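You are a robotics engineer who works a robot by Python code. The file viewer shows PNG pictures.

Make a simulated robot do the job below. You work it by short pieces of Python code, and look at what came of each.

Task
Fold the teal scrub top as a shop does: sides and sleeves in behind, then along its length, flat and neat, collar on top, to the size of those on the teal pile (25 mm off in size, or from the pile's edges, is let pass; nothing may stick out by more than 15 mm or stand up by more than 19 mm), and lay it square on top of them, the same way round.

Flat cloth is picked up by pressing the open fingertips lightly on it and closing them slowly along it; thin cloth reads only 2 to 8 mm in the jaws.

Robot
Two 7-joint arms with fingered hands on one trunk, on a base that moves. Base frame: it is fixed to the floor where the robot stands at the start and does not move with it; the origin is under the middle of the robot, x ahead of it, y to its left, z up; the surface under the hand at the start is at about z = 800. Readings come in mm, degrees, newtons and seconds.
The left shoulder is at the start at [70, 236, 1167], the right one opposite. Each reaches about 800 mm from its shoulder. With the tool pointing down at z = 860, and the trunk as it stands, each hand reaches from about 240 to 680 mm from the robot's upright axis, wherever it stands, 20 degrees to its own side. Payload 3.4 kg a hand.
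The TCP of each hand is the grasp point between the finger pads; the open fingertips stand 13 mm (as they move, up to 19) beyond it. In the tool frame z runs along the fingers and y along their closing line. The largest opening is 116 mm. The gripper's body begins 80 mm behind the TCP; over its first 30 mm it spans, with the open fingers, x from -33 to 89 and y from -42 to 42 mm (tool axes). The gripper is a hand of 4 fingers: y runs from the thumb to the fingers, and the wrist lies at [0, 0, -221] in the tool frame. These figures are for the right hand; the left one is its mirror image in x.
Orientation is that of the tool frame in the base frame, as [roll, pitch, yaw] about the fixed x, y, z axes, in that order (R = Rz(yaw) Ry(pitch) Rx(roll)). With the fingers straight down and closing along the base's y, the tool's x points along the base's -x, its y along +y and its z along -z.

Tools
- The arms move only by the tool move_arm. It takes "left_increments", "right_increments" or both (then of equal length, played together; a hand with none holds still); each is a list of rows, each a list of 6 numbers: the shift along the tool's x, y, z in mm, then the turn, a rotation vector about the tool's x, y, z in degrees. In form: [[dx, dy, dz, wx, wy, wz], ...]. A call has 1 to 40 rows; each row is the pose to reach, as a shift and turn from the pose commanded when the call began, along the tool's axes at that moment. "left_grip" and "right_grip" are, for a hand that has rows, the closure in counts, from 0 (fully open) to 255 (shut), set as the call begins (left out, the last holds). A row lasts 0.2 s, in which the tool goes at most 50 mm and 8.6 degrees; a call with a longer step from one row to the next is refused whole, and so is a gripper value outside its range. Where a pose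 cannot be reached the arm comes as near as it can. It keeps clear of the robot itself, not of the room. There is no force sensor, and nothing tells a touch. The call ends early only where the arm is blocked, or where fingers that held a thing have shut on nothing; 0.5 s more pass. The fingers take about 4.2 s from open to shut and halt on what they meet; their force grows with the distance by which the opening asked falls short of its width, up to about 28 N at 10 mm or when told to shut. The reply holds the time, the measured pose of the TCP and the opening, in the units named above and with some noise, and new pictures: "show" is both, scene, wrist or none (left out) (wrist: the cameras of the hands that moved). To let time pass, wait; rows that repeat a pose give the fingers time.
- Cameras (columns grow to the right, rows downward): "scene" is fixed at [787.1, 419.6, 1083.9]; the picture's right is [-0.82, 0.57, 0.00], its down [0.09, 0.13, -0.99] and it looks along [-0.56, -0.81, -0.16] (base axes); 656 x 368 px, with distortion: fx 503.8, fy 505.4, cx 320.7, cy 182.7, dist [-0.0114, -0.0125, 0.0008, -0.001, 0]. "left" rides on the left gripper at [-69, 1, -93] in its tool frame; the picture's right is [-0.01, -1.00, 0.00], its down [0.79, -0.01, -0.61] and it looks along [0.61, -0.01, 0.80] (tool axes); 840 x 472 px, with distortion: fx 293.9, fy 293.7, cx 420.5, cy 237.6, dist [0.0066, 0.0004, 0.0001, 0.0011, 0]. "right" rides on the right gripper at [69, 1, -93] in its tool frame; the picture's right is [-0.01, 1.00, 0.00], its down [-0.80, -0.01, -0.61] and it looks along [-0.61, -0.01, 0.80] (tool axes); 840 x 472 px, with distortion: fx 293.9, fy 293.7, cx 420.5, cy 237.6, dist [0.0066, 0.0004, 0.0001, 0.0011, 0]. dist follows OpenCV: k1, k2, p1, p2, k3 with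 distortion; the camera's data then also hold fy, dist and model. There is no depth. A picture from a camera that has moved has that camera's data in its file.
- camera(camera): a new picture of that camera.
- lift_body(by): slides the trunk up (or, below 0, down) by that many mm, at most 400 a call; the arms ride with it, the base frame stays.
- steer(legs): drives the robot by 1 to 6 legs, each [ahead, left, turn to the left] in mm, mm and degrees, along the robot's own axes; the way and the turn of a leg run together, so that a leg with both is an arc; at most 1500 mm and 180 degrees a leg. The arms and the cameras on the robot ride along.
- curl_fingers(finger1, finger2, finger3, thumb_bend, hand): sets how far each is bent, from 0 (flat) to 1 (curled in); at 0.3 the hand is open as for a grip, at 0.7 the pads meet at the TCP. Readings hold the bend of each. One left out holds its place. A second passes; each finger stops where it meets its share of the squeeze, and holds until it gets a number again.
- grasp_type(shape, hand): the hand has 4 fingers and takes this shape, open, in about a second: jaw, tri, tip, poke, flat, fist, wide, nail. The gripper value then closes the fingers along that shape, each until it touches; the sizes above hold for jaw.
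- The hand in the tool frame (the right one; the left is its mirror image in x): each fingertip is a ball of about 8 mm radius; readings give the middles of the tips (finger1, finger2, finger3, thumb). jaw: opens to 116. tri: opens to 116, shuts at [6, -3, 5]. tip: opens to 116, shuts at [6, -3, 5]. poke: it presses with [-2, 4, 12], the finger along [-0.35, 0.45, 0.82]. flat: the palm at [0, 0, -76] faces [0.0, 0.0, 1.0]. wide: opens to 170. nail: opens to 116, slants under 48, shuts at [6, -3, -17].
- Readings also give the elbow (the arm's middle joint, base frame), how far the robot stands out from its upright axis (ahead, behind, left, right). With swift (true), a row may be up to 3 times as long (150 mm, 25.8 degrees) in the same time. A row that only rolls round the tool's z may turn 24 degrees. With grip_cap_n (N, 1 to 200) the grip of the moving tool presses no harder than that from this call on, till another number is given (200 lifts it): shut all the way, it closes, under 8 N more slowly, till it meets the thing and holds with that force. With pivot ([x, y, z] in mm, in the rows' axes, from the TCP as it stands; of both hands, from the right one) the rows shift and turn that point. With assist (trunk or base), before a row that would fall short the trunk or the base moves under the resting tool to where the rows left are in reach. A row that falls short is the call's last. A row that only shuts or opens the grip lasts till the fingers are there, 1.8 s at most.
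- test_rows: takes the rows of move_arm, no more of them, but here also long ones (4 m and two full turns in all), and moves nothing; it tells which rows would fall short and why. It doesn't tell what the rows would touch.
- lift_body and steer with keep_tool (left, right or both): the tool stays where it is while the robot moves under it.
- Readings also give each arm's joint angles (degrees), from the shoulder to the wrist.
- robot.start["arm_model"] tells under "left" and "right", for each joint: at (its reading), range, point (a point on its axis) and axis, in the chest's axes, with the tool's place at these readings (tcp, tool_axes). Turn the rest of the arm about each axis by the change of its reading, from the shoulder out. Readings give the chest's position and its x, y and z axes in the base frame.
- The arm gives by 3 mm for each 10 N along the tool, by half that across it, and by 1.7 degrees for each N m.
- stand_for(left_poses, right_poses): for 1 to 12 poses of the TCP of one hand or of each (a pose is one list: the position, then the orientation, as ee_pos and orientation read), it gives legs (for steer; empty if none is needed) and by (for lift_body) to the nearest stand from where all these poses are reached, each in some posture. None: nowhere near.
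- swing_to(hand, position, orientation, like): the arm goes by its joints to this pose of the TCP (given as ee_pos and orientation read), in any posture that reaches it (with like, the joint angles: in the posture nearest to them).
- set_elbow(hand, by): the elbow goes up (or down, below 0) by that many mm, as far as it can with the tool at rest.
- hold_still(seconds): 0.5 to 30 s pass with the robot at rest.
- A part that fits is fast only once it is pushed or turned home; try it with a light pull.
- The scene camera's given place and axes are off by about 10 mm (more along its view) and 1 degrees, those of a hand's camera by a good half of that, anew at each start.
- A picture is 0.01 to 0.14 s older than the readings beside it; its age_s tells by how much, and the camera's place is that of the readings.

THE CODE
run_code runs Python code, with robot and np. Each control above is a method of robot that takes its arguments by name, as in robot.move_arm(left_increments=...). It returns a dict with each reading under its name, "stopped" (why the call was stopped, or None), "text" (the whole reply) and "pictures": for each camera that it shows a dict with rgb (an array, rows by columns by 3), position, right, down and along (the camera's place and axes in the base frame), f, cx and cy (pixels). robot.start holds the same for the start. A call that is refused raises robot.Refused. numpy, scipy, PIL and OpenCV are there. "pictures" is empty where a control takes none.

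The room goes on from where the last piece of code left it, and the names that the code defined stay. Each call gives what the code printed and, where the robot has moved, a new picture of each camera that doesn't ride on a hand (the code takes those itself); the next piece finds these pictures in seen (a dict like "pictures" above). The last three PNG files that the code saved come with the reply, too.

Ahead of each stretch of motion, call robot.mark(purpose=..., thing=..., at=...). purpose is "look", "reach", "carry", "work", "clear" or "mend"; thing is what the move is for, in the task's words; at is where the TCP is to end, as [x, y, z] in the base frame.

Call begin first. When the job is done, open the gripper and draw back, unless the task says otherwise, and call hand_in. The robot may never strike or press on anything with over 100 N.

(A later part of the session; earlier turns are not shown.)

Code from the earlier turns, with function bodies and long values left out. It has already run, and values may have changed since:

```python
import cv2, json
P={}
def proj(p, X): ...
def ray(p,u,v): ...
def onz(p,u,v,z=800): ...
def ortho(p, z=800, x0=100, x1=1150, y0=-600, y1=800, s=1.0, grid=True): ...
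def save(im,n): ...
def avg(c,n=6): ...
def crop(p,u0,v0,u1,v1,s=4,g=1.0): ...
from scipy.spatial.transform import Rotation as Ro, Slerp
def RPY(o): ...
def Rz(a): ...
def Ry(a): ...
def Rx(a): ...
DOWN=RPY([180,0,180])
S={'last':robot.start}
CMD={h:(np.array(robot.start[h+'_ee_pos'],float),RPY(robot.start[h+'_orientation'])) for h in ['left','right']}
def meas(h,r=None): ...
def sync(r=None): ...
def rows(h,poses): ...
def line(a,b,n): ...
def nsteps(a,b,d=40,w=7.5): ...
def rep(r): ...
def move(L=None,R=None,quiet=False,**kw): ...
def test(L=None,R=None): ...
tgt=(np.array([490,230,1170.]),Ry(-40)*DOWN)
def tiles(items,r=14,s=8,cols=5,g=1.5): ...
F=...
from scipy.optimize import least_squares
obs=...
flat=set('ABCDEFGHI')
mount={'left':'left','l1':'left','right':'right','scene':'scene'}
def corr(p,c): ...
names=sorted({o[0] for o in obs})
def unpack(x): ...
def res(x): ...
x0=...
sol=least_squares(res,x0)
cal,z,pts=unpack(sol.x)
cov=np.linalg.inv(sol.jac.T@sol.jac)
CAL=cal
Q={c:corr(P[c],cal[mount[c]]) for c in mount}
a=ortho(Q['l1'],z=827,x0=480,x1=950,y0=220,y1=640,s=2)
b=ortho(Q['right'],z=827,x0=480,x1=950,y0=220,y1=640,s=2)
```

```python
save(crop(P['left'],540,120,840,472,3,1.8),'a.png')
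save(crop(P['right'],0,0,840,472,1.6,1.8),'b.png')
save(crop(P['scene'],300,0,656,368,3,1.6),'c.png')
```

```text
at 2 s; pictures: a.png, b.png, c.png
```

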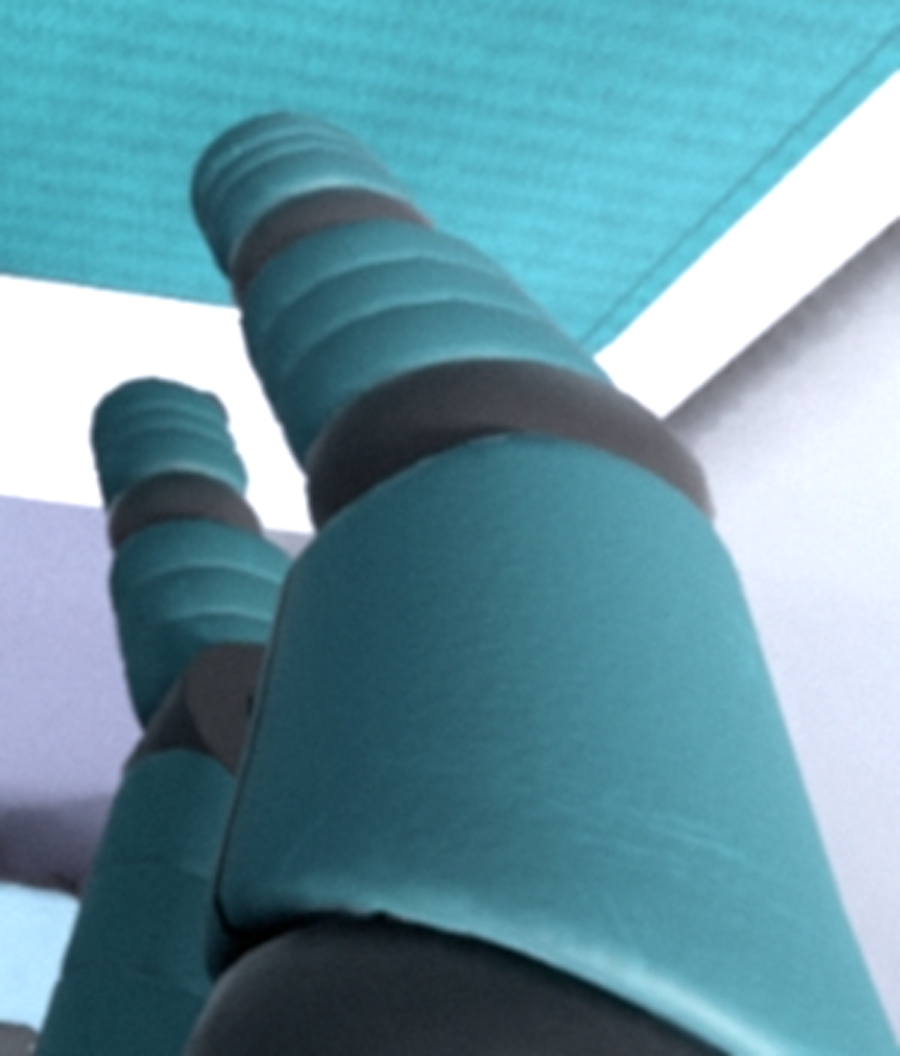

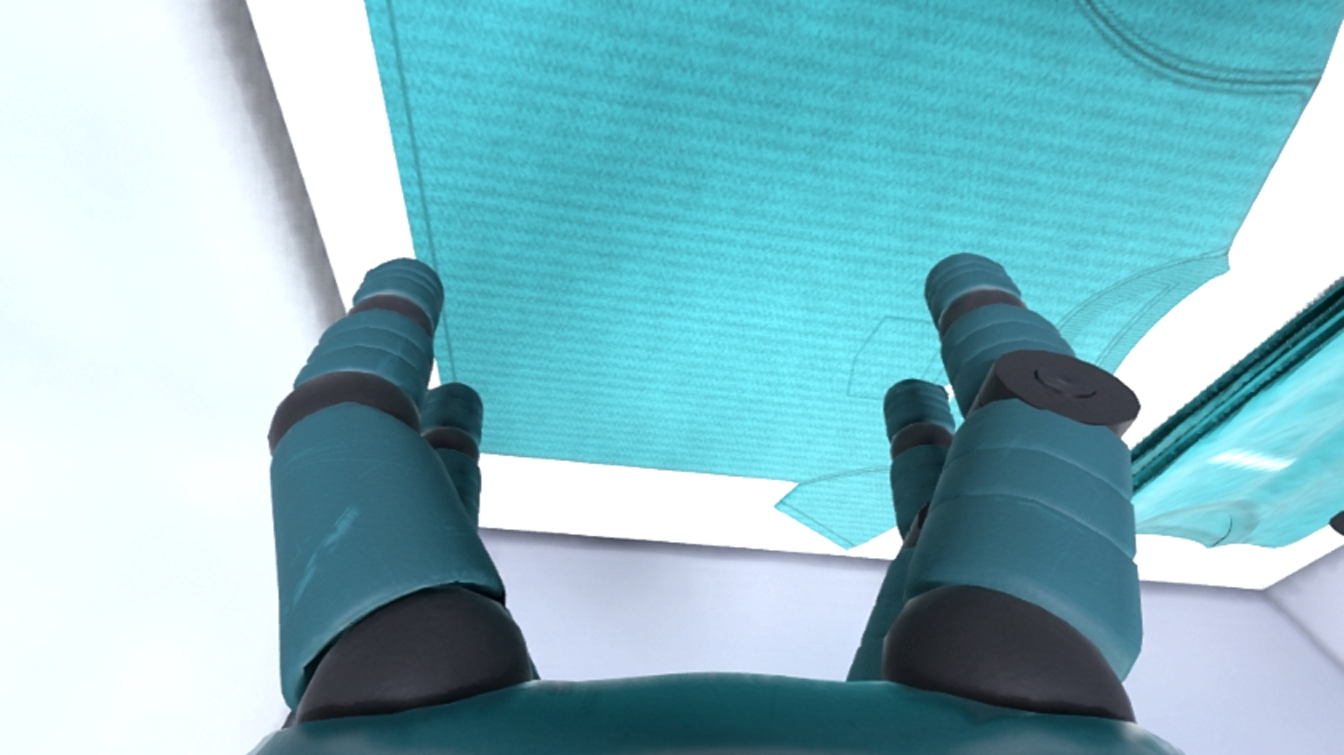

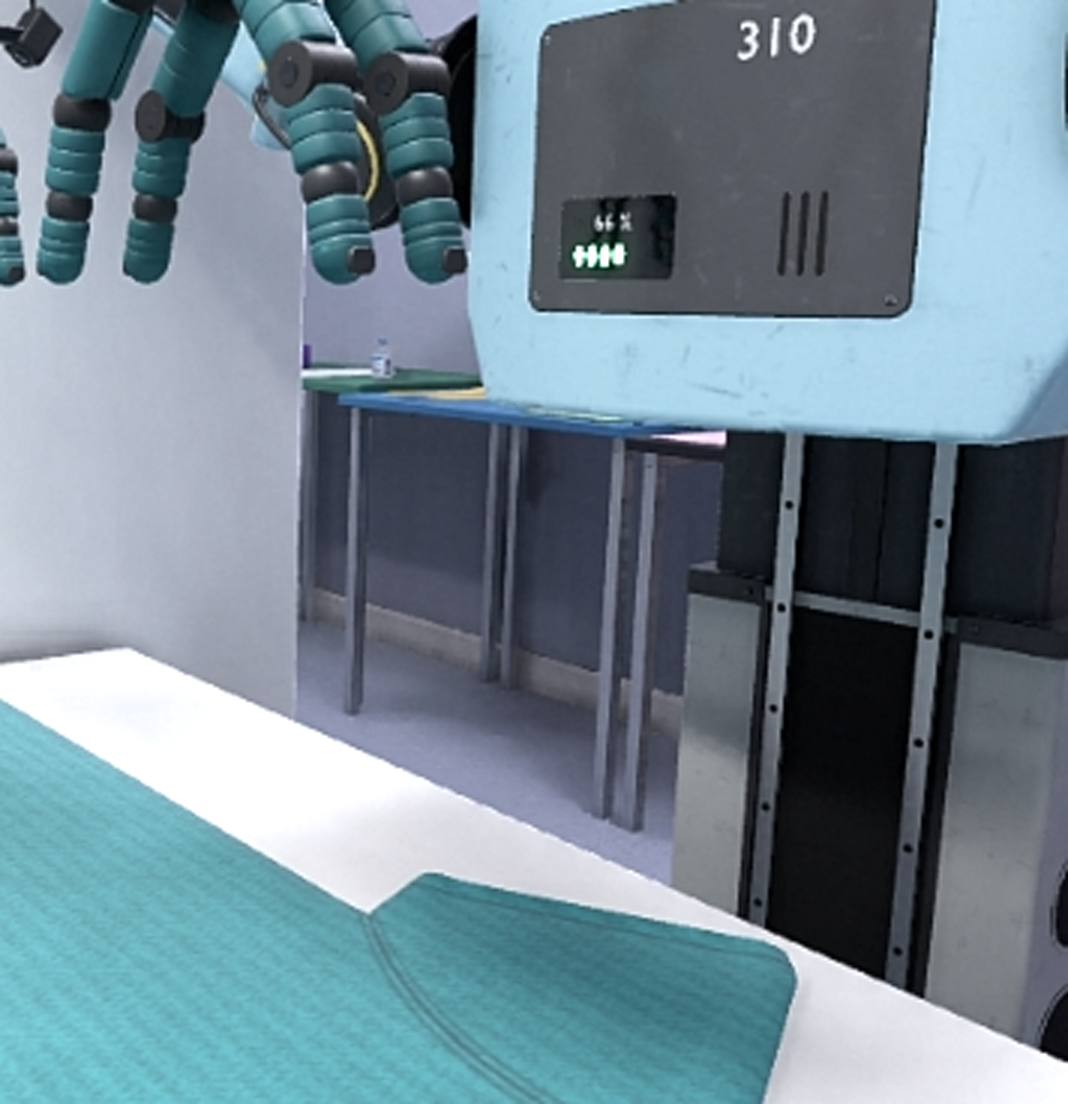

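```python
AM=robot.start['arm_model']
def fk(h,q):
    m=AM[h]; R=np.eye(3); t=np.zeros(3); pts=[];axs=[]
    for i in range(7):
        a=np.array(m['axis'][i]); a=a/np.linalg.norm(a); p=np.array(m['point'][i])
        pts.append(R@p+t); axs.append(R@a)
        Ri=Ro.from_rotvec(a*np.radians(q[i]-m['at'][i])).as_matrix()
        t=R@(p-Ri@p)+t; R=R@Ri
    return R@np.array(m['tcp'])+t, R@np.array(m['tool_axes']).T, np.array(pts), np.array(axs)
def ik(h,q,p,R,W=None,it=30):
    q=np.array(q,float); rg=np.array(AM[h]['range']); W=np.ones(7) if W is None else W
    for _ in range(it):
        t,Rm,pts,axs=fk(h,q)
        e=np.r_[(p-t)/300,Ro.from_matrix(R@Rm.T).as_rotvec()]
        if np.linalg.norm(e)<1e-4: break
        J=np.vstack([np.cross(axs,t-pts).T/300,axs.T])*W
        dq=W*(J.T@np.linalg.solve(J@J.T+1e-3*np.eye(6),e))
        q=np.clip(q+np.degrees(np.clip(dq,-.2,.2)),rg[:,0],rg[:,1])
    return q,np.linalg.norm(e[:3])*300
def sim(h,q,poses,chest,head=0,pr=1):
    Rb=Rz(head)
    for i,(p,R) in enumerate(poses):
        q,e=ik(h,q,Rb.inv().apply(p-np.array(chest)),(Rb.inv()*R).as_matrix())
        el=Rb.apply(fk(h,q)[2][3])+chest
        if pr and (i%pr==0 or i==len(poses)-1): print(h,uv(p).round(),'q',q.round(),'err',round(e),'elbow uv',uv(el).round())
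    return q
TH=-8.86
O=np.array([545.1,-67.1,0]); U=Rz(TH).apply([1,0,0]); V=Rz(TH).apply([0,1,0])
def W(u,v,z): return O+u*U+v*V+np.array([0,0,z])
def uv(p): d=np.array(p)-O; return np.array([d@U,d@V,d[2]])
st=robot.start
q=sim('left',st['left_joint angles'],line(meas('left',st),tgt,7),np.array([3,0,1166.7]),pr=3)
print('actual',S['last']['left_joint angles'],uv(S['last']['left_elbow']).round())
for n,c,u,v in [('edgeR','right',153,2),('edgeR','right',215,195),('edgeR','left',762,258),('edgeN','left',400,267),('edgeN','left',0,217),('edgeF','right',300,330),('edgeL','l1',69,381),('edgeL','l1',150,2),('D','l1',448,322.8),('r','l1',489,69.5),('E','l1',424.5,234.3),('q','l1',440,141.3),('nk','l1',433,246),('nk','l1',454,131),('hem','right',228,0),('hem','right',258,160),('hem','left',839,143),('hem','left',738,236),('T','right',529,343.3)]:
    print(n,uv(onz(Q[c],u,v,799)).round())
print('right elbow now',uv(S['last']['right_elbow']).round(), 'base',uv([0,0,0]).round())
RR=Rz(TH-90)*DOWN; RL=Rz(TH+90)*DOWN
ch=np.array(S['last']['chest position'])
g=(W(-138,-389,830),RR)
path=line(CMD['right'],g,14); path+=line(g,(W(20,-389,1080),RR),6); path+=line(path[-1],(W(-240,-389,830),RR),6)
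sim('right',S['last']['right_joint angles'],path,ch,pr=2)
g=(W(-138,235,830),RL)
path=line(CMD['left'],g,14); path+=line(g,(W(20,235,1080),RL),6); path+=line(path[-1],(W(-240,235,830),RL),6)
sim('left',S['last']['left_joint angles'],path,ch,pr=2)
```

```text
left [-106.  129. 1104.] q [107.  28. -82.  95. -79. 102. -21.] err 0 elbow uv [-293.  368. 1244.]
left [-103.  207. 1137.] q [110.  46. -81. 111. -89.  98. -25.] err 0 elbow uv [-351.  433. 1244.]
left [-100.  285. 1170.] q [ 111.   64.  -78.  123. -100.   90.  -32.] err 0 elbow uv [-422.  479. 1224.]
actual [109.7, 64.8, -76.2, 123.3, -99.6, 90.8, -32.5] [-423.  480. 1221.]
edgeR [-151. -495.  799.]
edgeR [  75. -494.  799.]
edgeR [-275. -491.  799.]
edgeN [-399.  100.  799.]
edgeN [-400.  726.  799.]
edgeF [ 400. -403.  799.]
edgeL [-401.  807.  799.]
edgeL [232. 809. 799.]
D [-212.  228.  799.]
r [211. 228. 799.]
E [-78. 289. 799.]
q [ 78. 289. 799.]
nk [-95. 272. 799.]
nk [ 99. 269. 799.]
hem [-164. -419.  799.]
hem [   9. -421.  799.]
hem [ -91. -421.  799.]
hem [-241. -417.  799.]
T [380. 112. 799.]
right elbow now [-329. -430. 1330.] base [-549.  -18.    0.]
right [-117. -224. 1073.] q [-19. 126.  31. 117. 124. -82. -43.] err 0 elbow uv [-333. -437. 1322.]
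right [-120. -249. 1035.] q [-17. 121.  23. 121. 118. -78. -30.] err 0 elbow uv [-341. -454. 1305.]
right [-123. -275.  998.] q [-14. 117.  14. 123. 112. -75. -18.] err 0 elbow uv [-349. -468. 1286.]
right [-126. -300.  961.] q [-11. 113.   5. 124. 105. -72.  -6.] err 0 elbow uv [-357. -480. 1267.]
right [-130. -326.  923.] q [ -8. 110.  -5. 123. 100. -68.   5.] err 0 elbow uv [-364. -489. 1252.]
right [-133. -351.  886.] q [ -7. 108. -14. 121.  96. -63.  16.] err 0 elbow uv [-367. -492. 1243.]
right [-136. -376.  849.] q [ -9. 106. -19. 117.  93. -58.  27.] err 0 elbow uv [-366. -495. 1231.]
right [-112. -389.  872.] q [-10. 105. -12. 112.  96. -64.  29.] err 0 elbow uv [-365. -496. 1225.]
right [ -59. -389.  955.] q [-23. 110.  12. 101. 106. -75.  23.] err 0 elbow uv [-341. -481. 1248.]
right [  -6. -389. 1038.] q [-32. 123.  24.  83. 119. -82.  15.] err 0 elbow uv [-305. -444. 1288.]
right [ -23. -389. 1038.] q [-27. 120.  21.  88. 117. -83.  17.] err 0 elbow uv [-320. -455. 1285.]
right [-110. -389.  955.] q [ 10. 105. -18. 113. 101. -78.  27.] err 0 elbow uv [-388. -500. 1236.]
right [-197. -389.  872.] q [ 16. 118. -47. 130.  95. -52.  31.] err 0 elbow uv [-417. -490. 1278.]
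right [-240. -389.  830.] q [ 13. 119. -56. 134.  84. -42.  38.] err 0 elbow uv [-415. -488. 1280.]
left [-103.  281. 1146.] q [ 108.   63.  -78.  124. -101.   92.  -24.] err 0 elbow uv [-414.  477. 1218.]
left [-108.  274. 1097.] q [ 104.   61.  -82.  125. -104.   93.   -9.] err 0 elbow uv [-400.  473. 1210.]
left [-114.  267. 1049.] q [ 100.   58.  -85.  124. -105.   94.    5.] err 0 elbow uv [-386.  467. 1198.]
left [-119.  260. 1000.] q [  95.   56.  -88.  122. -106.   93.   17.] err 0 elbow uv [-374.  461. 1183.]
left [-125.  253.  951.] q [  90.   53.  -90.  119. -106.   90.   29.] err 0 elbow uv [-364.  456. 1166.]
left [-130.  246.  903.] q [  84.   51.  -92.  114. -105.   87.   38.] err 0 elbow uv [-357.  450. 1147.]
left [-135.  239.  854.] q [  79.   50.  -93.  109. -104.   82.   46.] err 0 elbow uv [-354.  445. 1126.]
left [-112.  235.  872.] q [ 80.  46. -91. 101. -98.  84.  47.] err 0 elbow uv [-339.  434. 1130.]
left [-59. 235. 955.] q [ 88.  38. -86.  87. -92.  93.  40.] err 0 elbow uv [-310.  408. 1162.]
left [  -6.  235. 1038.] q [ 96.  26. -83.  65. -89. 101.  30.] err 0 elbow uv [-278.  360. 1200.]
left [ -23.  235. 1038.] q [ 96.  30. -82.  72. -88. 102.  33.] err 0 elbow uv [-287.  375. 1197.]
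left [-110.  235.  955.] q [ 87.  47. -85. 102. -91.  93.  47.] err 0 elbow uv [-338.  436. 1159.]
left [-197.  235.  872.] q [  78.   59.  -91.  123. -101.   84.   56.] err 0 elbow uv [-389.  468. 1131.]
left [-240.  235.  830.] q [  73.   63.  -96.  129. -110.   79.   60.] err 0 elbow uv [-412.  477. 1119.]
at 2 s; pictures: none, as the robot has not moved
```

```python
robot.mark(purpose="reach",thing="teal scrub top, near side fold line (shoulder and hem)",at=W(-138,220,815).tolist())
r=robot.steer(legs=[[60,114,-8.7]]); sync(r); rep(r); print(r['text'][:200])
ch=np.array(r['chest position']); hd=r['robot x, y, heading'][2]
print(uv(ch))
gR=(W(-138,-388,880),RR); gL=(W(-138,220,880),RL)
n=max(nsteps(CMD['left'],gL),nsteps(CMD['right'],gR)); print(n)
for h,g in [('right',gR),('left',gL)]:
    path=line(CMD[h],g,n); v=uv(g[0])[1]
    path+=line(path[-1],(W(-138,v,817),g[1]),2)
    path+=line(path[-1],(W(30,v,1085),g[1]),4); path+=line(path[-1],(W(-240,v,825),g[1]),4)
    path+=line(path[-1],(W(15,v,817),g[1]),4)
    sim(h,r[h+'_joint angles'],path,ch,hd,pr=2)
for c in ['left','right']:
    P[c+'2']=avg(c,3); Q[c+'2']=corr(P[c+'2'],CAL[c]); save(P[c+'2']['rgb'],c+'.png')
```

```text
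t 3.6 stopped None base [69.4, 108.2, -8.5] chest [71.6, 109.1, 1166.7] out [520.0, 260.0, 540.0, 520.0]
  left [588.4, 263.8, 1168.7] [-179.8, 39.8, 171.5] open 115.9 elbow [338.0, 544.0, 1221.0] q [109.6, 64.8, -76.2, 123.3, -99.6, 90.7, -32.5] cmd-meas [0. 0. 0.]
  right [424.7, -205.4, 1091.0] [180.0, -0.2, 171.3] open 115.9 elbow [153.0, -351.0, 1330.0] q [-19.8, 128.2, 35.3, 115.1, 126.5, -83.6, -48.6] cmd-meas [0. 0. 0.]
time: 3.6
left_ee_pos: [588.4, 263.8, 1168.7]
left_orientation: [-179.8, 39.8, 171.5]
left_opening: 115.9
left_shape: jaw
left_bend: [0.3, 0.3, 0.3, 0.3]
left_fingertips: [[-19.0, 65.8, 5.2], [19.3, 6
[-494.98845803  101.1687522  1166.7       ]
13
right [-101. -173. 1075.] q [-19. 125.  31. 117. 123. -83. -44.] err 0 elbow uv [-348. -348. 1320.]
right [-107. -209. 1042.] q [-15. 119.  22. 119. 117. -81. -33.] err 0 elbow uv [-364. -368. 1297.]
right [-113. -245. 1010.] q [ -9. 112.  12. 120. 110. -81. -23.] err 0 elbow uv [-381. -385. 1268.]
right [-119. -281.  977.] q [  1. 105.  -3. 119. 102. -82. -13.] err 0 elbow uv [-398. -398. 1235.]
right [-126. -316.  945.] q [ 11. 105. -20. 117. 100. -76.  -6.] err 0 elbow uv [-411. -400. 1235.]
right [-132. -352.  912.] q [ 11. 107. -29. 113. 100. -69.   1.] err 0 elbow uv [-414. -399. 1239.]
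right [-138. -388.  880.] q [ 10. 107. -34. 107. 100. -63.   8.] err 0 elbow uv [-413. -400. 1233.]
right [-138. -388.  817.] q [  5.  97. -34. 103.  91. -60.  10.] err 0 elbow uv [-403. -407. 1188.]
right [ -54. -388.  951.] q [  32.   71.  -18.   89.   74. -105.    6.] err 0 elbow uv [-350. -390. 1101.]
right [  30. -388. 1085.] q [  88.   53.  -54.   54.   67. -115.   -5.] err 8 elbow uv [-243. -338. 1179.]
right [-105. -388.  955.] q [ 50.  94. -50. 102.  92. -89.   9.] err 0 elbow uv [-409. -408. 1178.]
right [-240. -388.  825.] q [ 39. 115. -77. 120.  90. -50.   9.] err 0 elbow uv [-476. -394. 1240.]
right [-112. -388.  821.] q [ 42.  89. -63.  98.  86. -69.  10.] err 0 elbow uv [-396. -407. 1154.]
right [  15. -388.  817.] q [ 55.  59. -59.  61.  75. -82.  -1.] err 0 elbow uv [-284. -355. 1087.]
left [ -18.  325. 1146.] q [ 108.   62.  -78.  125. -101.   93.  -22.] err 0 elbow uv [-289.  569. 1220.]
left [ -38.  307. 1102.] q [ 105.   58.  -81.  128. -101.   97.   -1.] err 0 elbow uv [-270.  557. 1216.]
left [ -58.  290. 1058.] q [ 102.   54.  -84.  129. -101.   99.   18.] err 0 elbow uv [-251.  544. 1208.]
left [ -78.  272. 1013.] q [  97.   50.  -86.  128. -100.   99.   36.] err 0 elbow uv [-235.  531. 1194.]
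left [-98. 255. 969.] q [  92.   47.  -89.  127. -100.   96.   52.] err 0 elbow uv [-224.  521. 1175.]
left [-118.  237.  924.] q [  86.   46.  -91.  126. -100.   92.   67.] err 0 elbow uv [-219.  515. 1152.]
left [-138.  220.  880.] q [  79.   45.  -92.  124. -102.   86.   80.] err 0 elbow uv [-220.  512. 1127.]
left [-138.  220.  817.] q [  73.   43.  -98.  120. -110.   80.   79.] err 0 elbow uv [-222.  506. 1101.]
left [-54. 220. 951.] q [ 87.  39. -86. 106. -91.  93.  67.] err 0 elbow uv [-199.  488. 1159.]
left [  30.  220. 1085.] q [101.  25. -80.  74. -84. 106.  51.] err 0 elbow uv [-175.  428. 1220.]
left [-105.  220.  955.] q [ 87.  43. -86. 118. -90.  93.  75.] err 0 elbow uv [-211.  505. 1159.]
left [-240.  220.  825.] q [  72.   47. -103.  140. -118.   83.   96.] err 0 elbow uv [-235.  521. 1097.]
left [-112.  220.  821.] q [  76.   41.  -98.  115. -107.   79.   75.] err 0 elbow uv [-214.  500. 1109.]
left [ 15. 220. 817.] q [ 77.  28. -95.  81. -99.  78.  54.] err 0 elbow uv [-182.  442. 1109.]
at 4 s; pictures: scene, left.png, right.png
```

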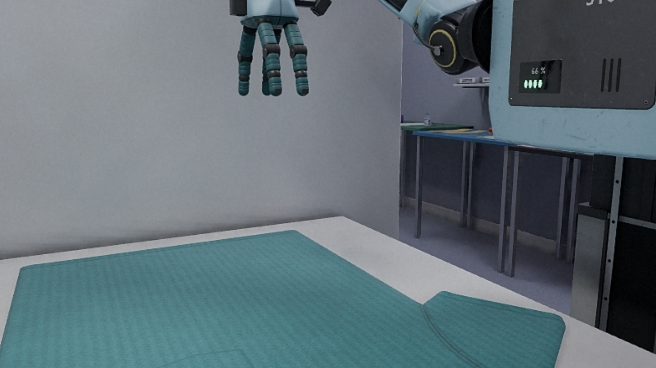

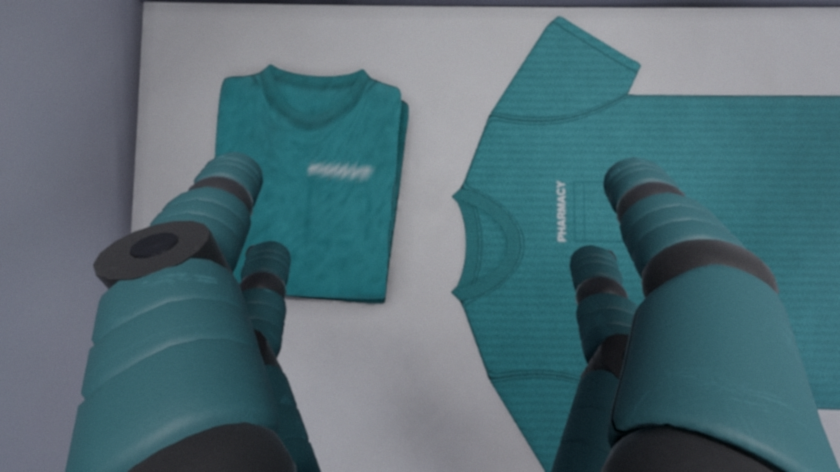

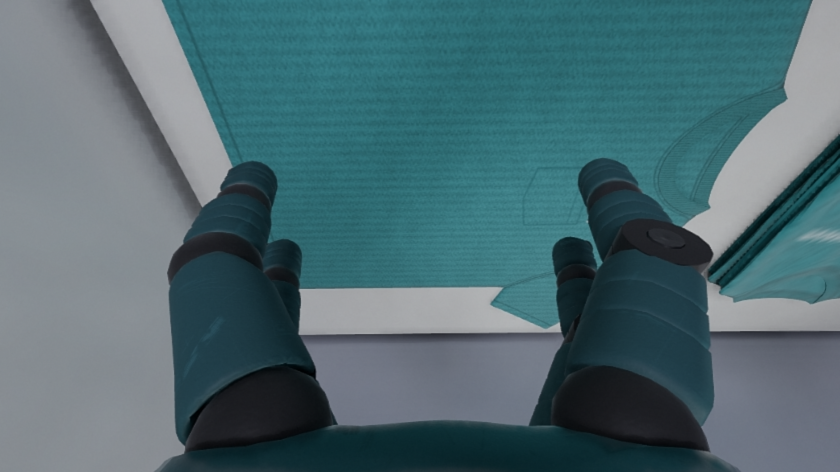

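```python
def ouv(p,z=799,u0=-420,u1=420,v0=-500,v1=820,s=1.0,st=None,g=1.3):
    us=np.arange(u1,u0,-1/s); vs=np.arange(v1,v0,-1/s)
    Vv,Uu=np.meshgrid(vs,us)
    Wp=O+Uu[...,None]*U+Vv[...,None]*V+np.array([0,0,z])
    a,b=proj(p,Wp)
    im=cv2.remap(p['rgb'],a.astype(np.float32),b.astype(np.float32),cv2.INTER_CUBIC)
    im=np.clip(im*g,0,255).astype(np.uint8)
    st=st or (100 if s<1.5 else 50)
    for x in range(int(np.ceil(u0/st))*st,int(u1),st):
        r_=int((u1-x)*s); im[min(r_,im.shape[0]-1),::4]=(255,255,0); cv2.putText(im,str(x),(2,r_-2),0,0.4,(255,60,0),1)
    for y in range(int(np.ceil(v0/st))*st,int(v1),st):
        c_=int((v1-y)*s); im[::4,min(c_,im.shape[1]-1)]=(255,255,0); cv2.putText(im,str(y),(c_+2,12),0,0.4,(255,60,0),1)
    return im
save(ouv(Q['left2']),'a.png')
save(np.hstack([ouv(Q[c],827,-130,330,340,720,2) for c in ['left2','l1']]),'b.png')
```

```text
at 4 s; pictures: a.png, b.png
```

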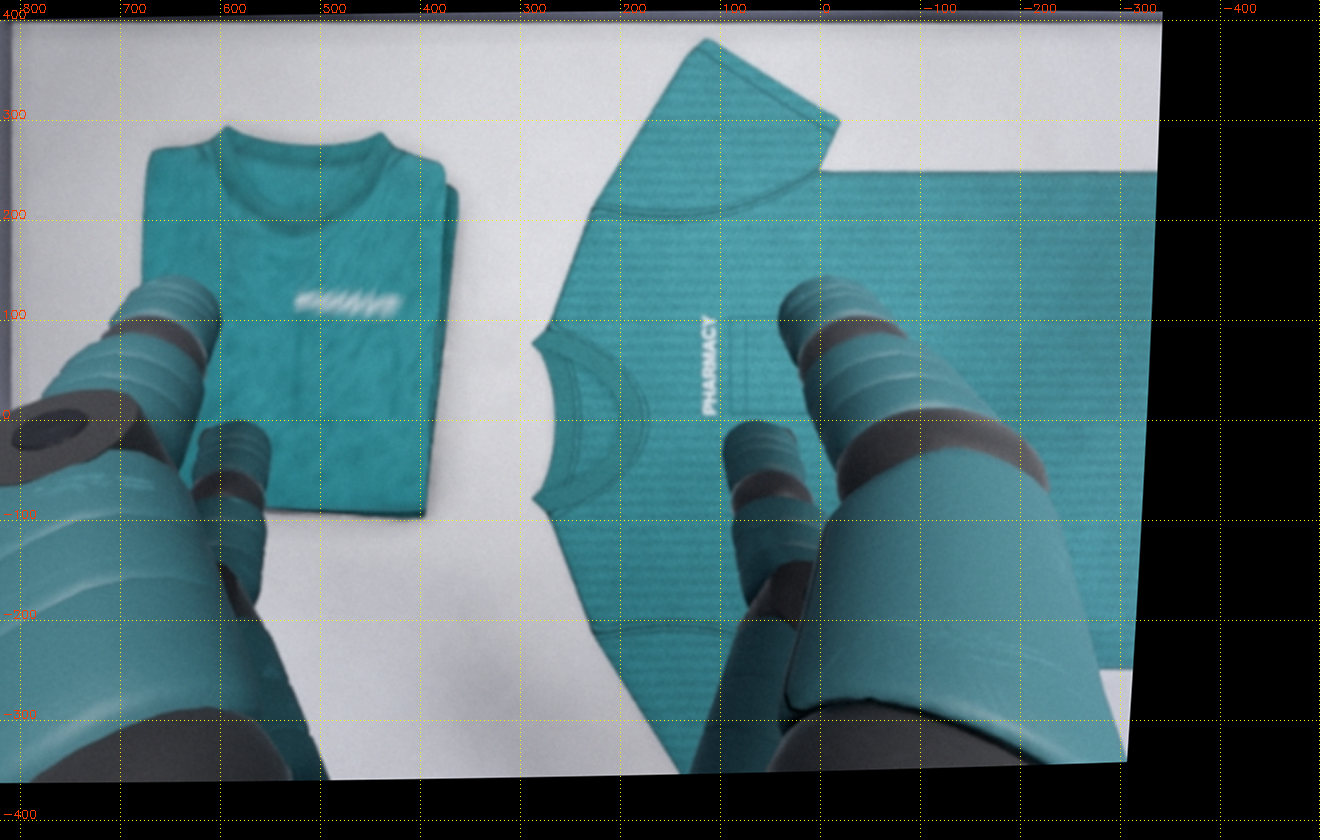

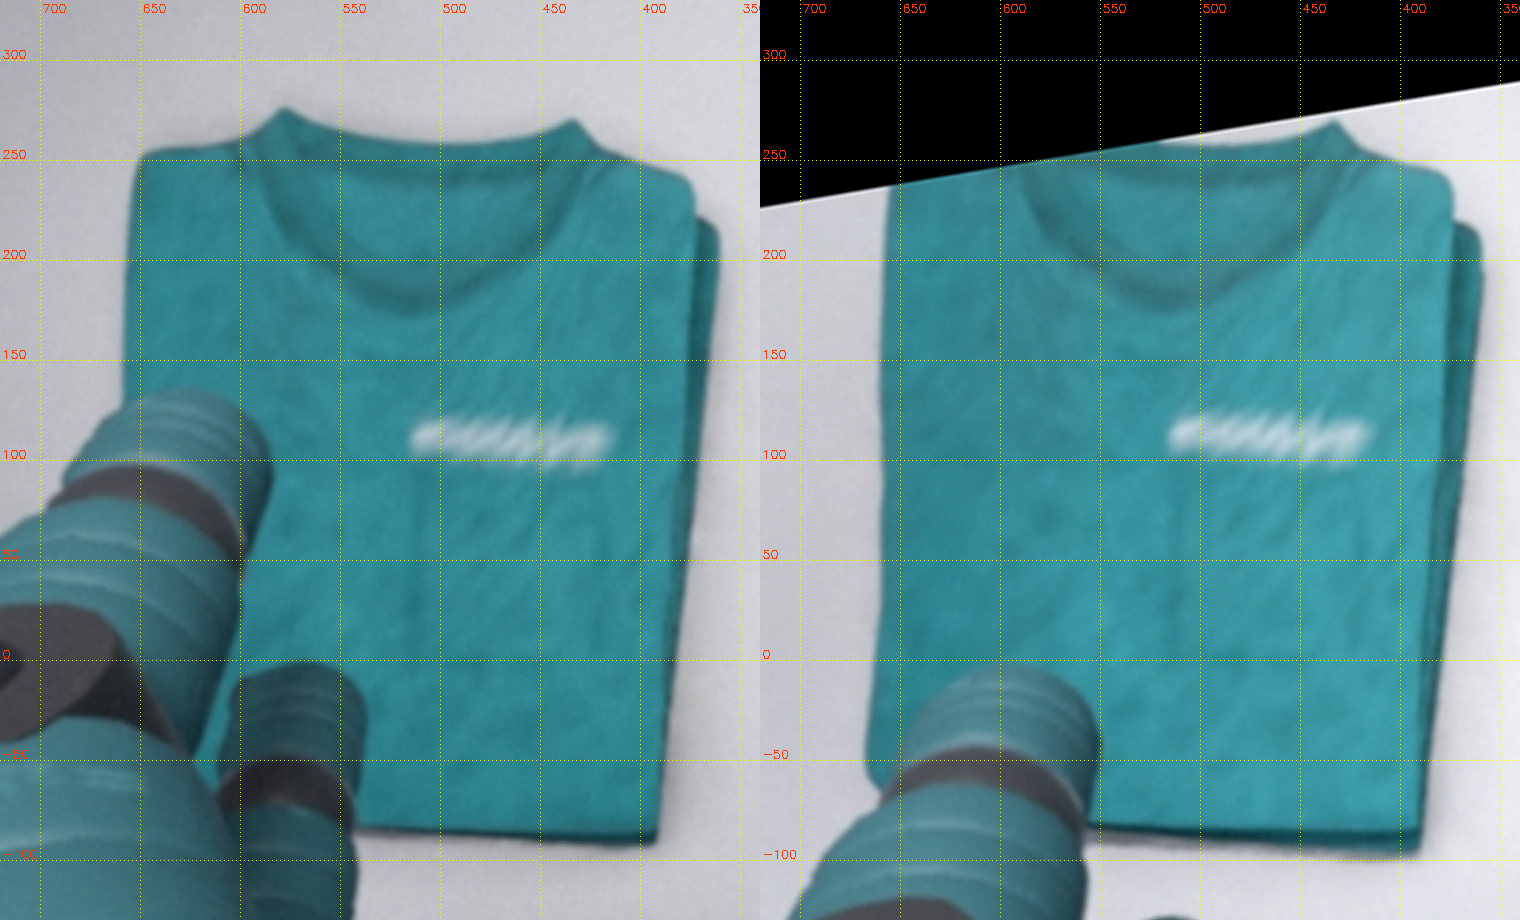

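```python
def ease(n):
    t=np.arange(1,n+1)/n
    return 0.5*t+0.5*(3*t**2-2*t**3)
def eline(a,b,n):
    sl=Slerp([0,1],Ro.concatenate([a[1],b[1]]))
    return [(np.array(a[0])+(np.array(b[0])-np.array(a[0]))*t,sl(min(t,1))) for t in ease(n)]
gR=(W(-138,-388,850),RR); gL=(W(-138,220,850),RL)
n=16
L=eline(CMD['left'],gL,n); R=eline(CMD['right'],gR,n)
print(test(L,R)['text'])
r=move(L,R,left_grip=140,right_grip=140)
print(r['left_fingertips'],r['right_fingertips'],r['left_bend'],uv(r['right_elbow']))
def shots(tag,cams=('left','right'),n=3):
    for c in cams:
        P[c+tag]=avg(c,n); Q[c+tag]=corr(P[c+tag],CAL[c])
    im=np.vstack([P[c+tag]['rgb'] for c in cams if c!='scene'])
    save(cv2.resize(np.clip(im*1.35,0,255).astype(np.uint8),None,fx=1.3,fy=1.3,interpolation=cv2.INTER_CUBIC),'hands.png')
shots('3')
save(np.hstack([ouv(Q['left3'],799,-400,150,0,330,1.6),ouv(Q['right3'],799,-400,150,-520,-250,1.6)]),'a.png')
```

```text
every row is in reach
left fingertips at the last pose, as now bent (base frame): [[378.0, 200.0, 846.0], [372.0, 163.0, 846.0], [503.0, 142.0, 846.0], [509.0, 180.0, 846.0]]
right fingertips at the last pose, as now bent (base frame): [[415.0, -421.0, 845.0], [410.0, -459.0, 845.0], [279.0, -438.0, 845.0], [285.0, -401.0, 845.0]]
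t 8.3 stopped None base [69.5, 108.3, -8.5] chest [70.2, 106.9, 1167.2] out [420.0, 260.0, 470.0, 570.0]
  left [440.7, 171.2, 850.7] [-179.9, 0.1, -98.8] open 51.1 elbow [402.0, 473.0, 1110.0] q [74.9, 45.4, -93.2, 123.9, -106.9, 84.4, 79.5] cmd-meas [ 1.9  0.3 -0.7]
  right [347.6, -430.7, 848.9] [179.9, -0.1, 81.0] open 52.1 elbow [81.0, -404.0, 1222.0] q [3.6, 104.4, -31.8, 106.0, 97.6, -59.4, 9.6] cmd-meas [1.4 1.5 1.1]
[[-19.1, 33.9, 4.2], [18.5, 33.7, 5.8], [18.8, -33.8, 4.7], [-18.8, -33.9, 5.5]] [[20.0, 34.3, 4.0], [-19.0, 34.0, 3.5], [-18.2, -33.9, 4.4], [19.1, -34.0, 5.1]] [0.52, 0.52, 0.52, 0.53] [-406.67264084 -404.36095656 1222.        ]
at 8 s; pictures: scene, hands.png, a.png
```

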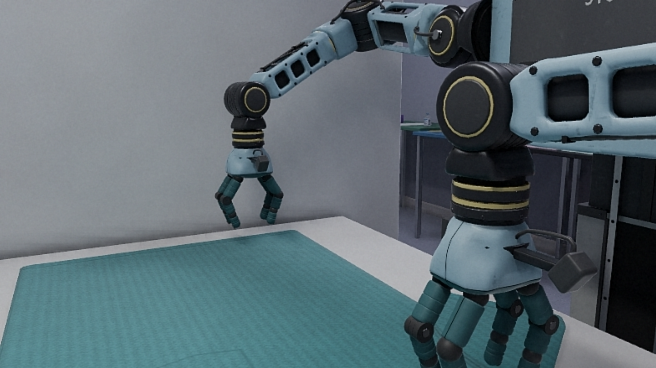

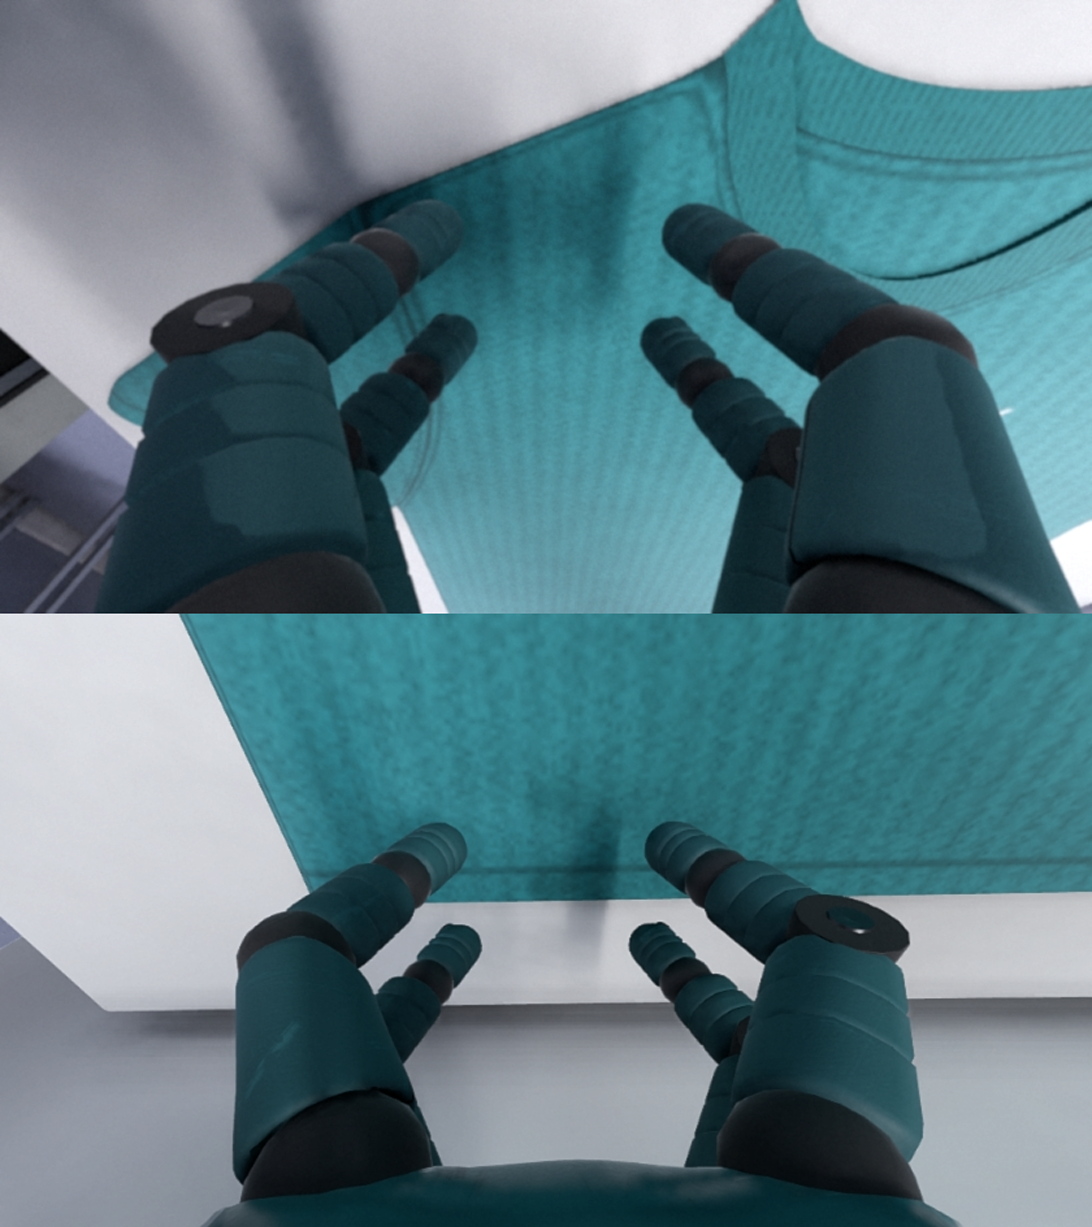

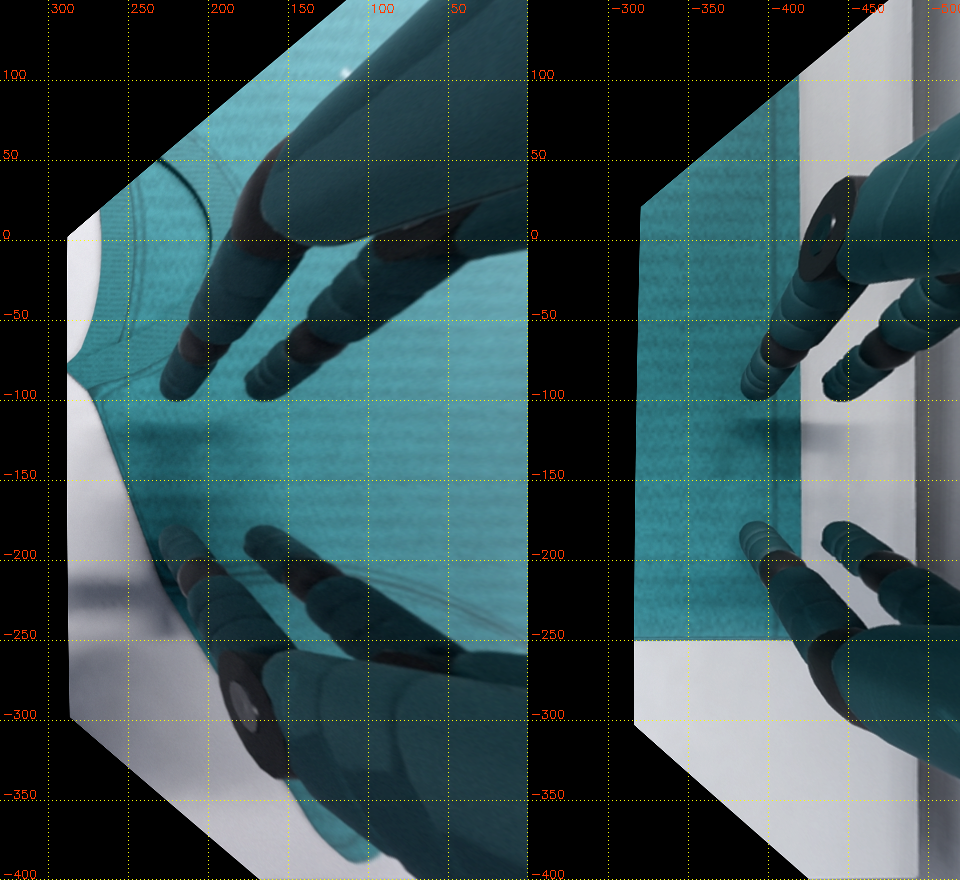

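```python
def state(n=5):
    rs=[robot.camera(camera='scene') for _ in range(n)]
    return rs
r=robot.camera(camera='scene'); print(r.keys())
def tips(r):
    for h in ['left','right']:
        p,Rm=meas(h,r); t=np.array(r[h+'_fingertips'])
        print('   ',h,'uv',uv(p).round(1),'cmd',uv(CMD[h][0]).round(1),'tipz',(p+Rm.apply(t))[:,2].round(1),'tips',t[:,1:].tolist(),'open',r[h+'_opening'],r[h+'_bend'])
L=eline(CMD['left'],(W(-136,219,814),RL),4); R=eline(CMD['right'],(W(-137,-388,815),RR),4)
r=move(L,R,quiet=True); tips(r)
shots('4')
```

```text
dict_keys(['stopped', 'text', 'taken', 'pictures'])
    left uv [-138.2  218.7  815.9] cmd [-136.  219.  814.] tipz [811.7 810.  811.2 810.5] tips [[33.9, 4.2], [33.7, 5.8], [-33.8, 4.7], [-33.9, 5.5]] open 51.1 [0.52, 0.52, 0.52, 0.53]
    right uv [-137.4 -389.7  815. ] cmd [-137. -388.  815.] tipz [811.  811.5 810.6 809.9] tips [[34.3, 4.0], [34.0, 3.5], [-33.9, 4.4], [-34.0, 5.1]] open 52.1 [0.52, 0.52, 0.52, 0.52]
at 10 s; pictures: scene, hands.png
```

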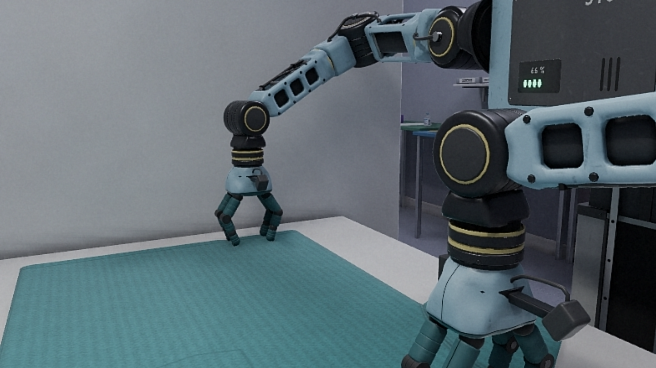

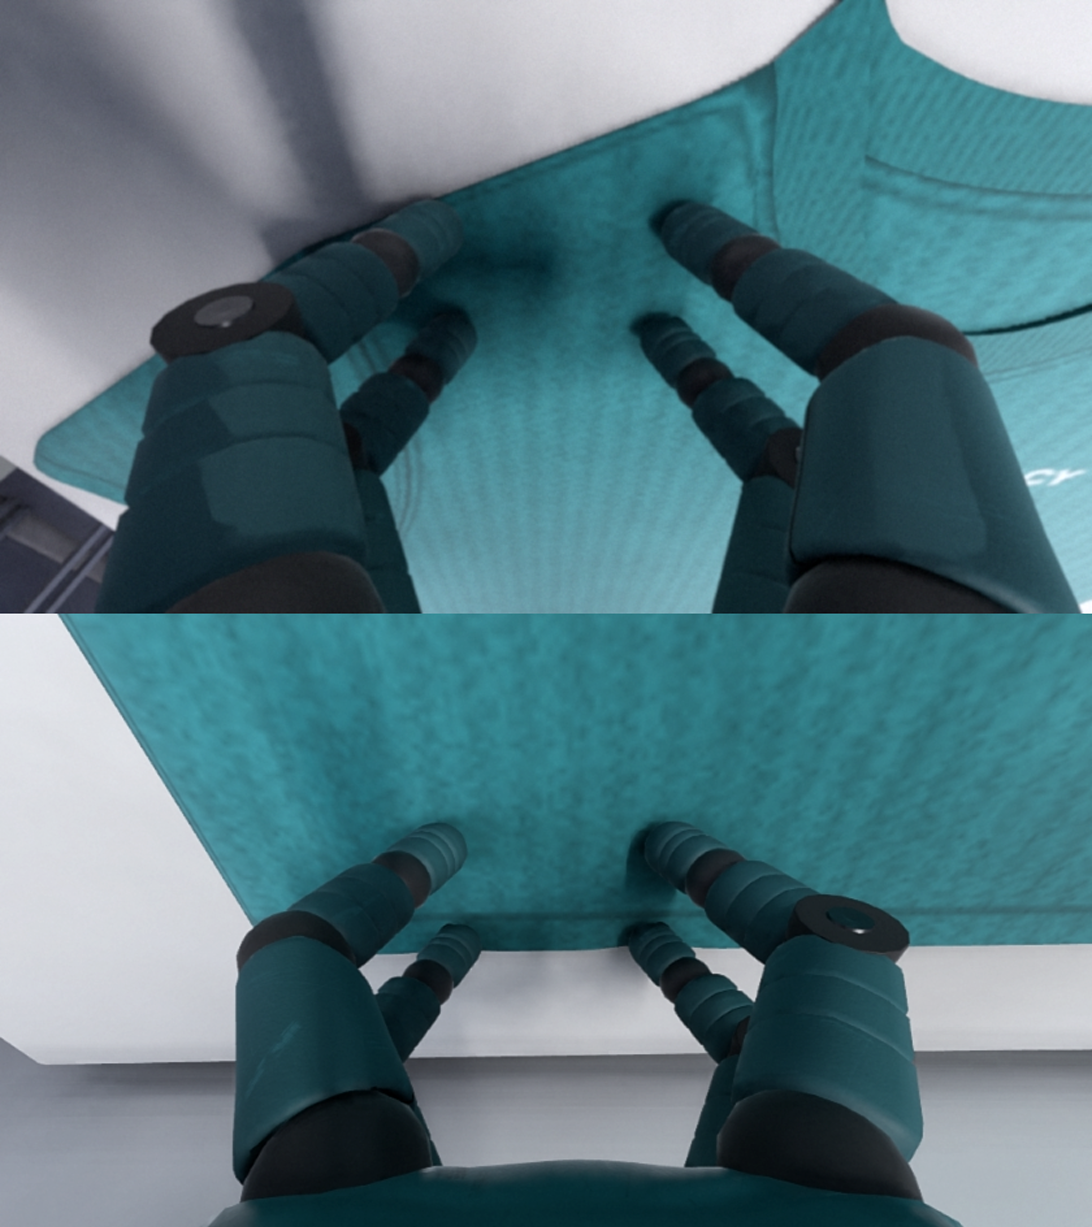

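```python
L=[(W(-136,219,813.3),RL)]*11; R=[(W(-137,-388,814.3),RR)]*11
r=move(L,R,quiet=True,left_grip=255,right_grip=255); tips(r); print(r['time'])
shots('5')
```

```text
left uv [-138.3  218.4  816.4] cmd [-136.   219.   813.3] tipz [811.5 811.3 810.2 811.9] tips [[9.6, 4.8], [7.5, 5.1], [-7.5, 6.3], [-7.2, 4.5]] open 0.0 [0.69, 0.69, 0.7, 0.71]
    right uv [-137.  -389.   815.1] cmd [-137.  -388.   814.3] tipz [811.  811.9 812.  810.5] tips [[10.5, 4.2], [8.7, 3.2], [-9.2, 3.0], [-6.8, 4.6]] open 2.3 [0.68, 0.7, 0.7, 0.7]
14.3
at 14 s; pictures: scene, hands.png
```

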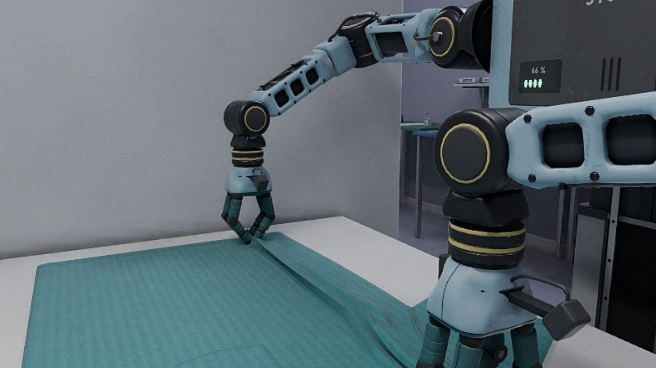

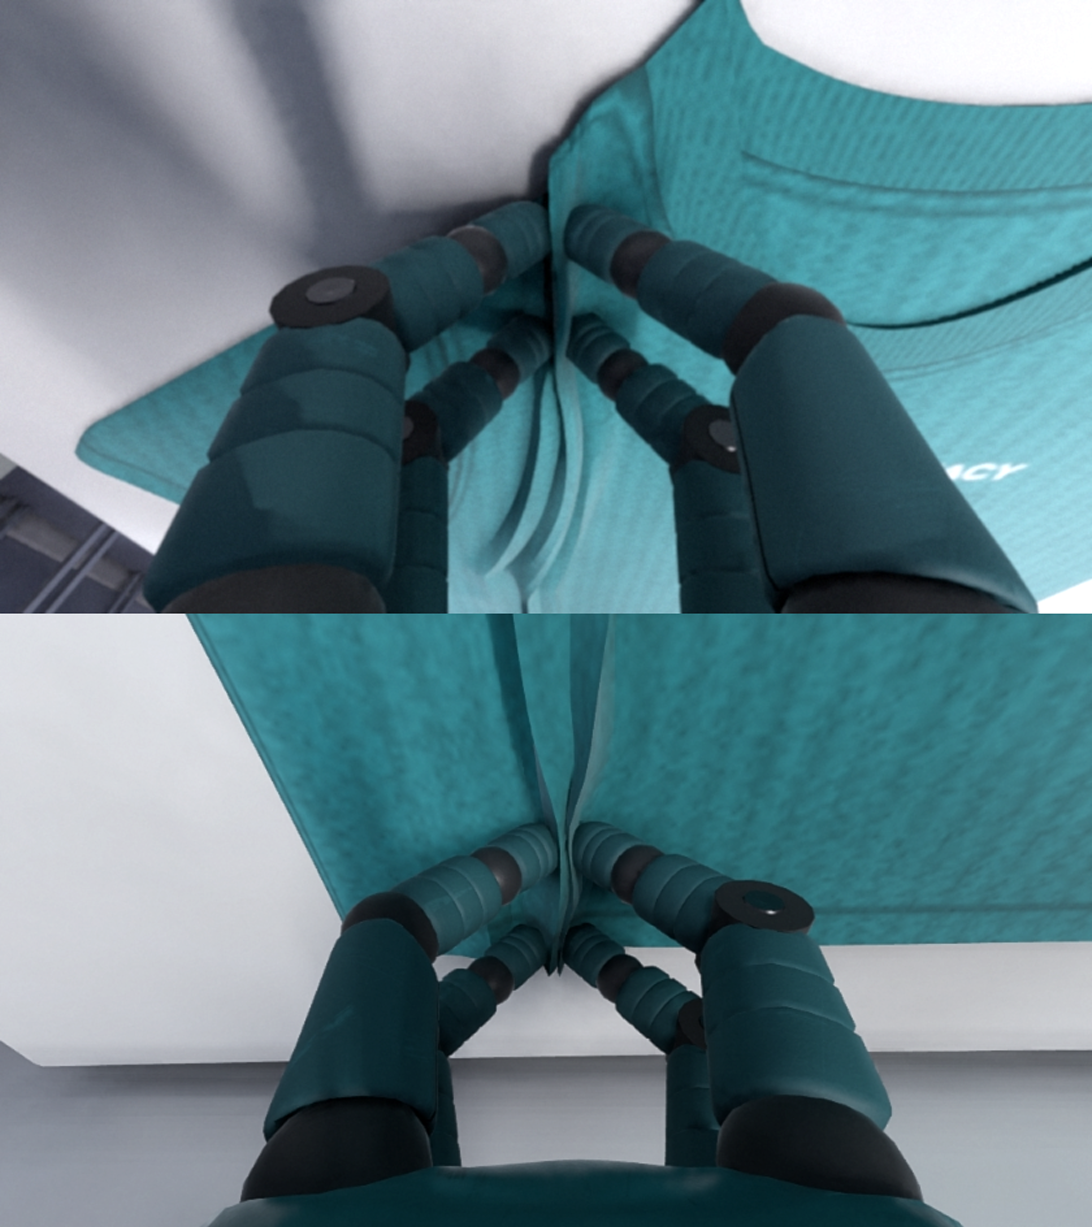

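```python
def pair(pts,vl,vr,RLf=None,RRf=None):
    # pts: list of (u,z[,tilt]) ; tilt>0: fingers lean away from the robot
    L=[];R=[]
    for p in pts:
        T=Ro.from_rotvec(-V*np.radians(p[2] if len(p)>2 else 0))
        L.append((W(p[0]+1,vl,p[1]-0.5),T*RL)); R.append((W(p[0],vr,p[1]),T*RR))
    return L,R
robot.mark(purpose="work",thing="teal scrub top: fold near side and sleeve in behind",at=W(-235,220,822).tolist())
pts=[(-137,820),(-136,830),(-133,845),(-128,863,1),(-121,883,2),(-112,905,4),(-102,927,6),(-92,945,8)]
L,R=pair(pts,220,-388)
r=move(L,R,quiet=True); tips(r); print(r['time'],uv(r['right_elbow']))
shots('6')
```

```text
left uv [-92.7 218.9 945.6] cmd [-91.  220.  944.5] tipz [939.6 939.4 940.3 942.2] tips [[9.6, 4.8], [7.5, 5.1], [-7.5, 6.3], [-7.2, 4.5]] open 0.0 [0.69, 0.7, 0.7, 0.71]
    right uv [ -93.1 -389.5  944.2] cmd [ -92. -388.  945.] tipz [941.6 940.8 939.7 938.7] tips [[10.5, 4.2], [10.3, 4.8], [-9.2, 3.2], [-6.8, 4.6]] open 2.1 [0.68, 0.69, 0.7, 0.7]
16.5 [-418.92757041 -397.16257471 1253.        ]
at 17 s; pictures: scene, hands.png
```

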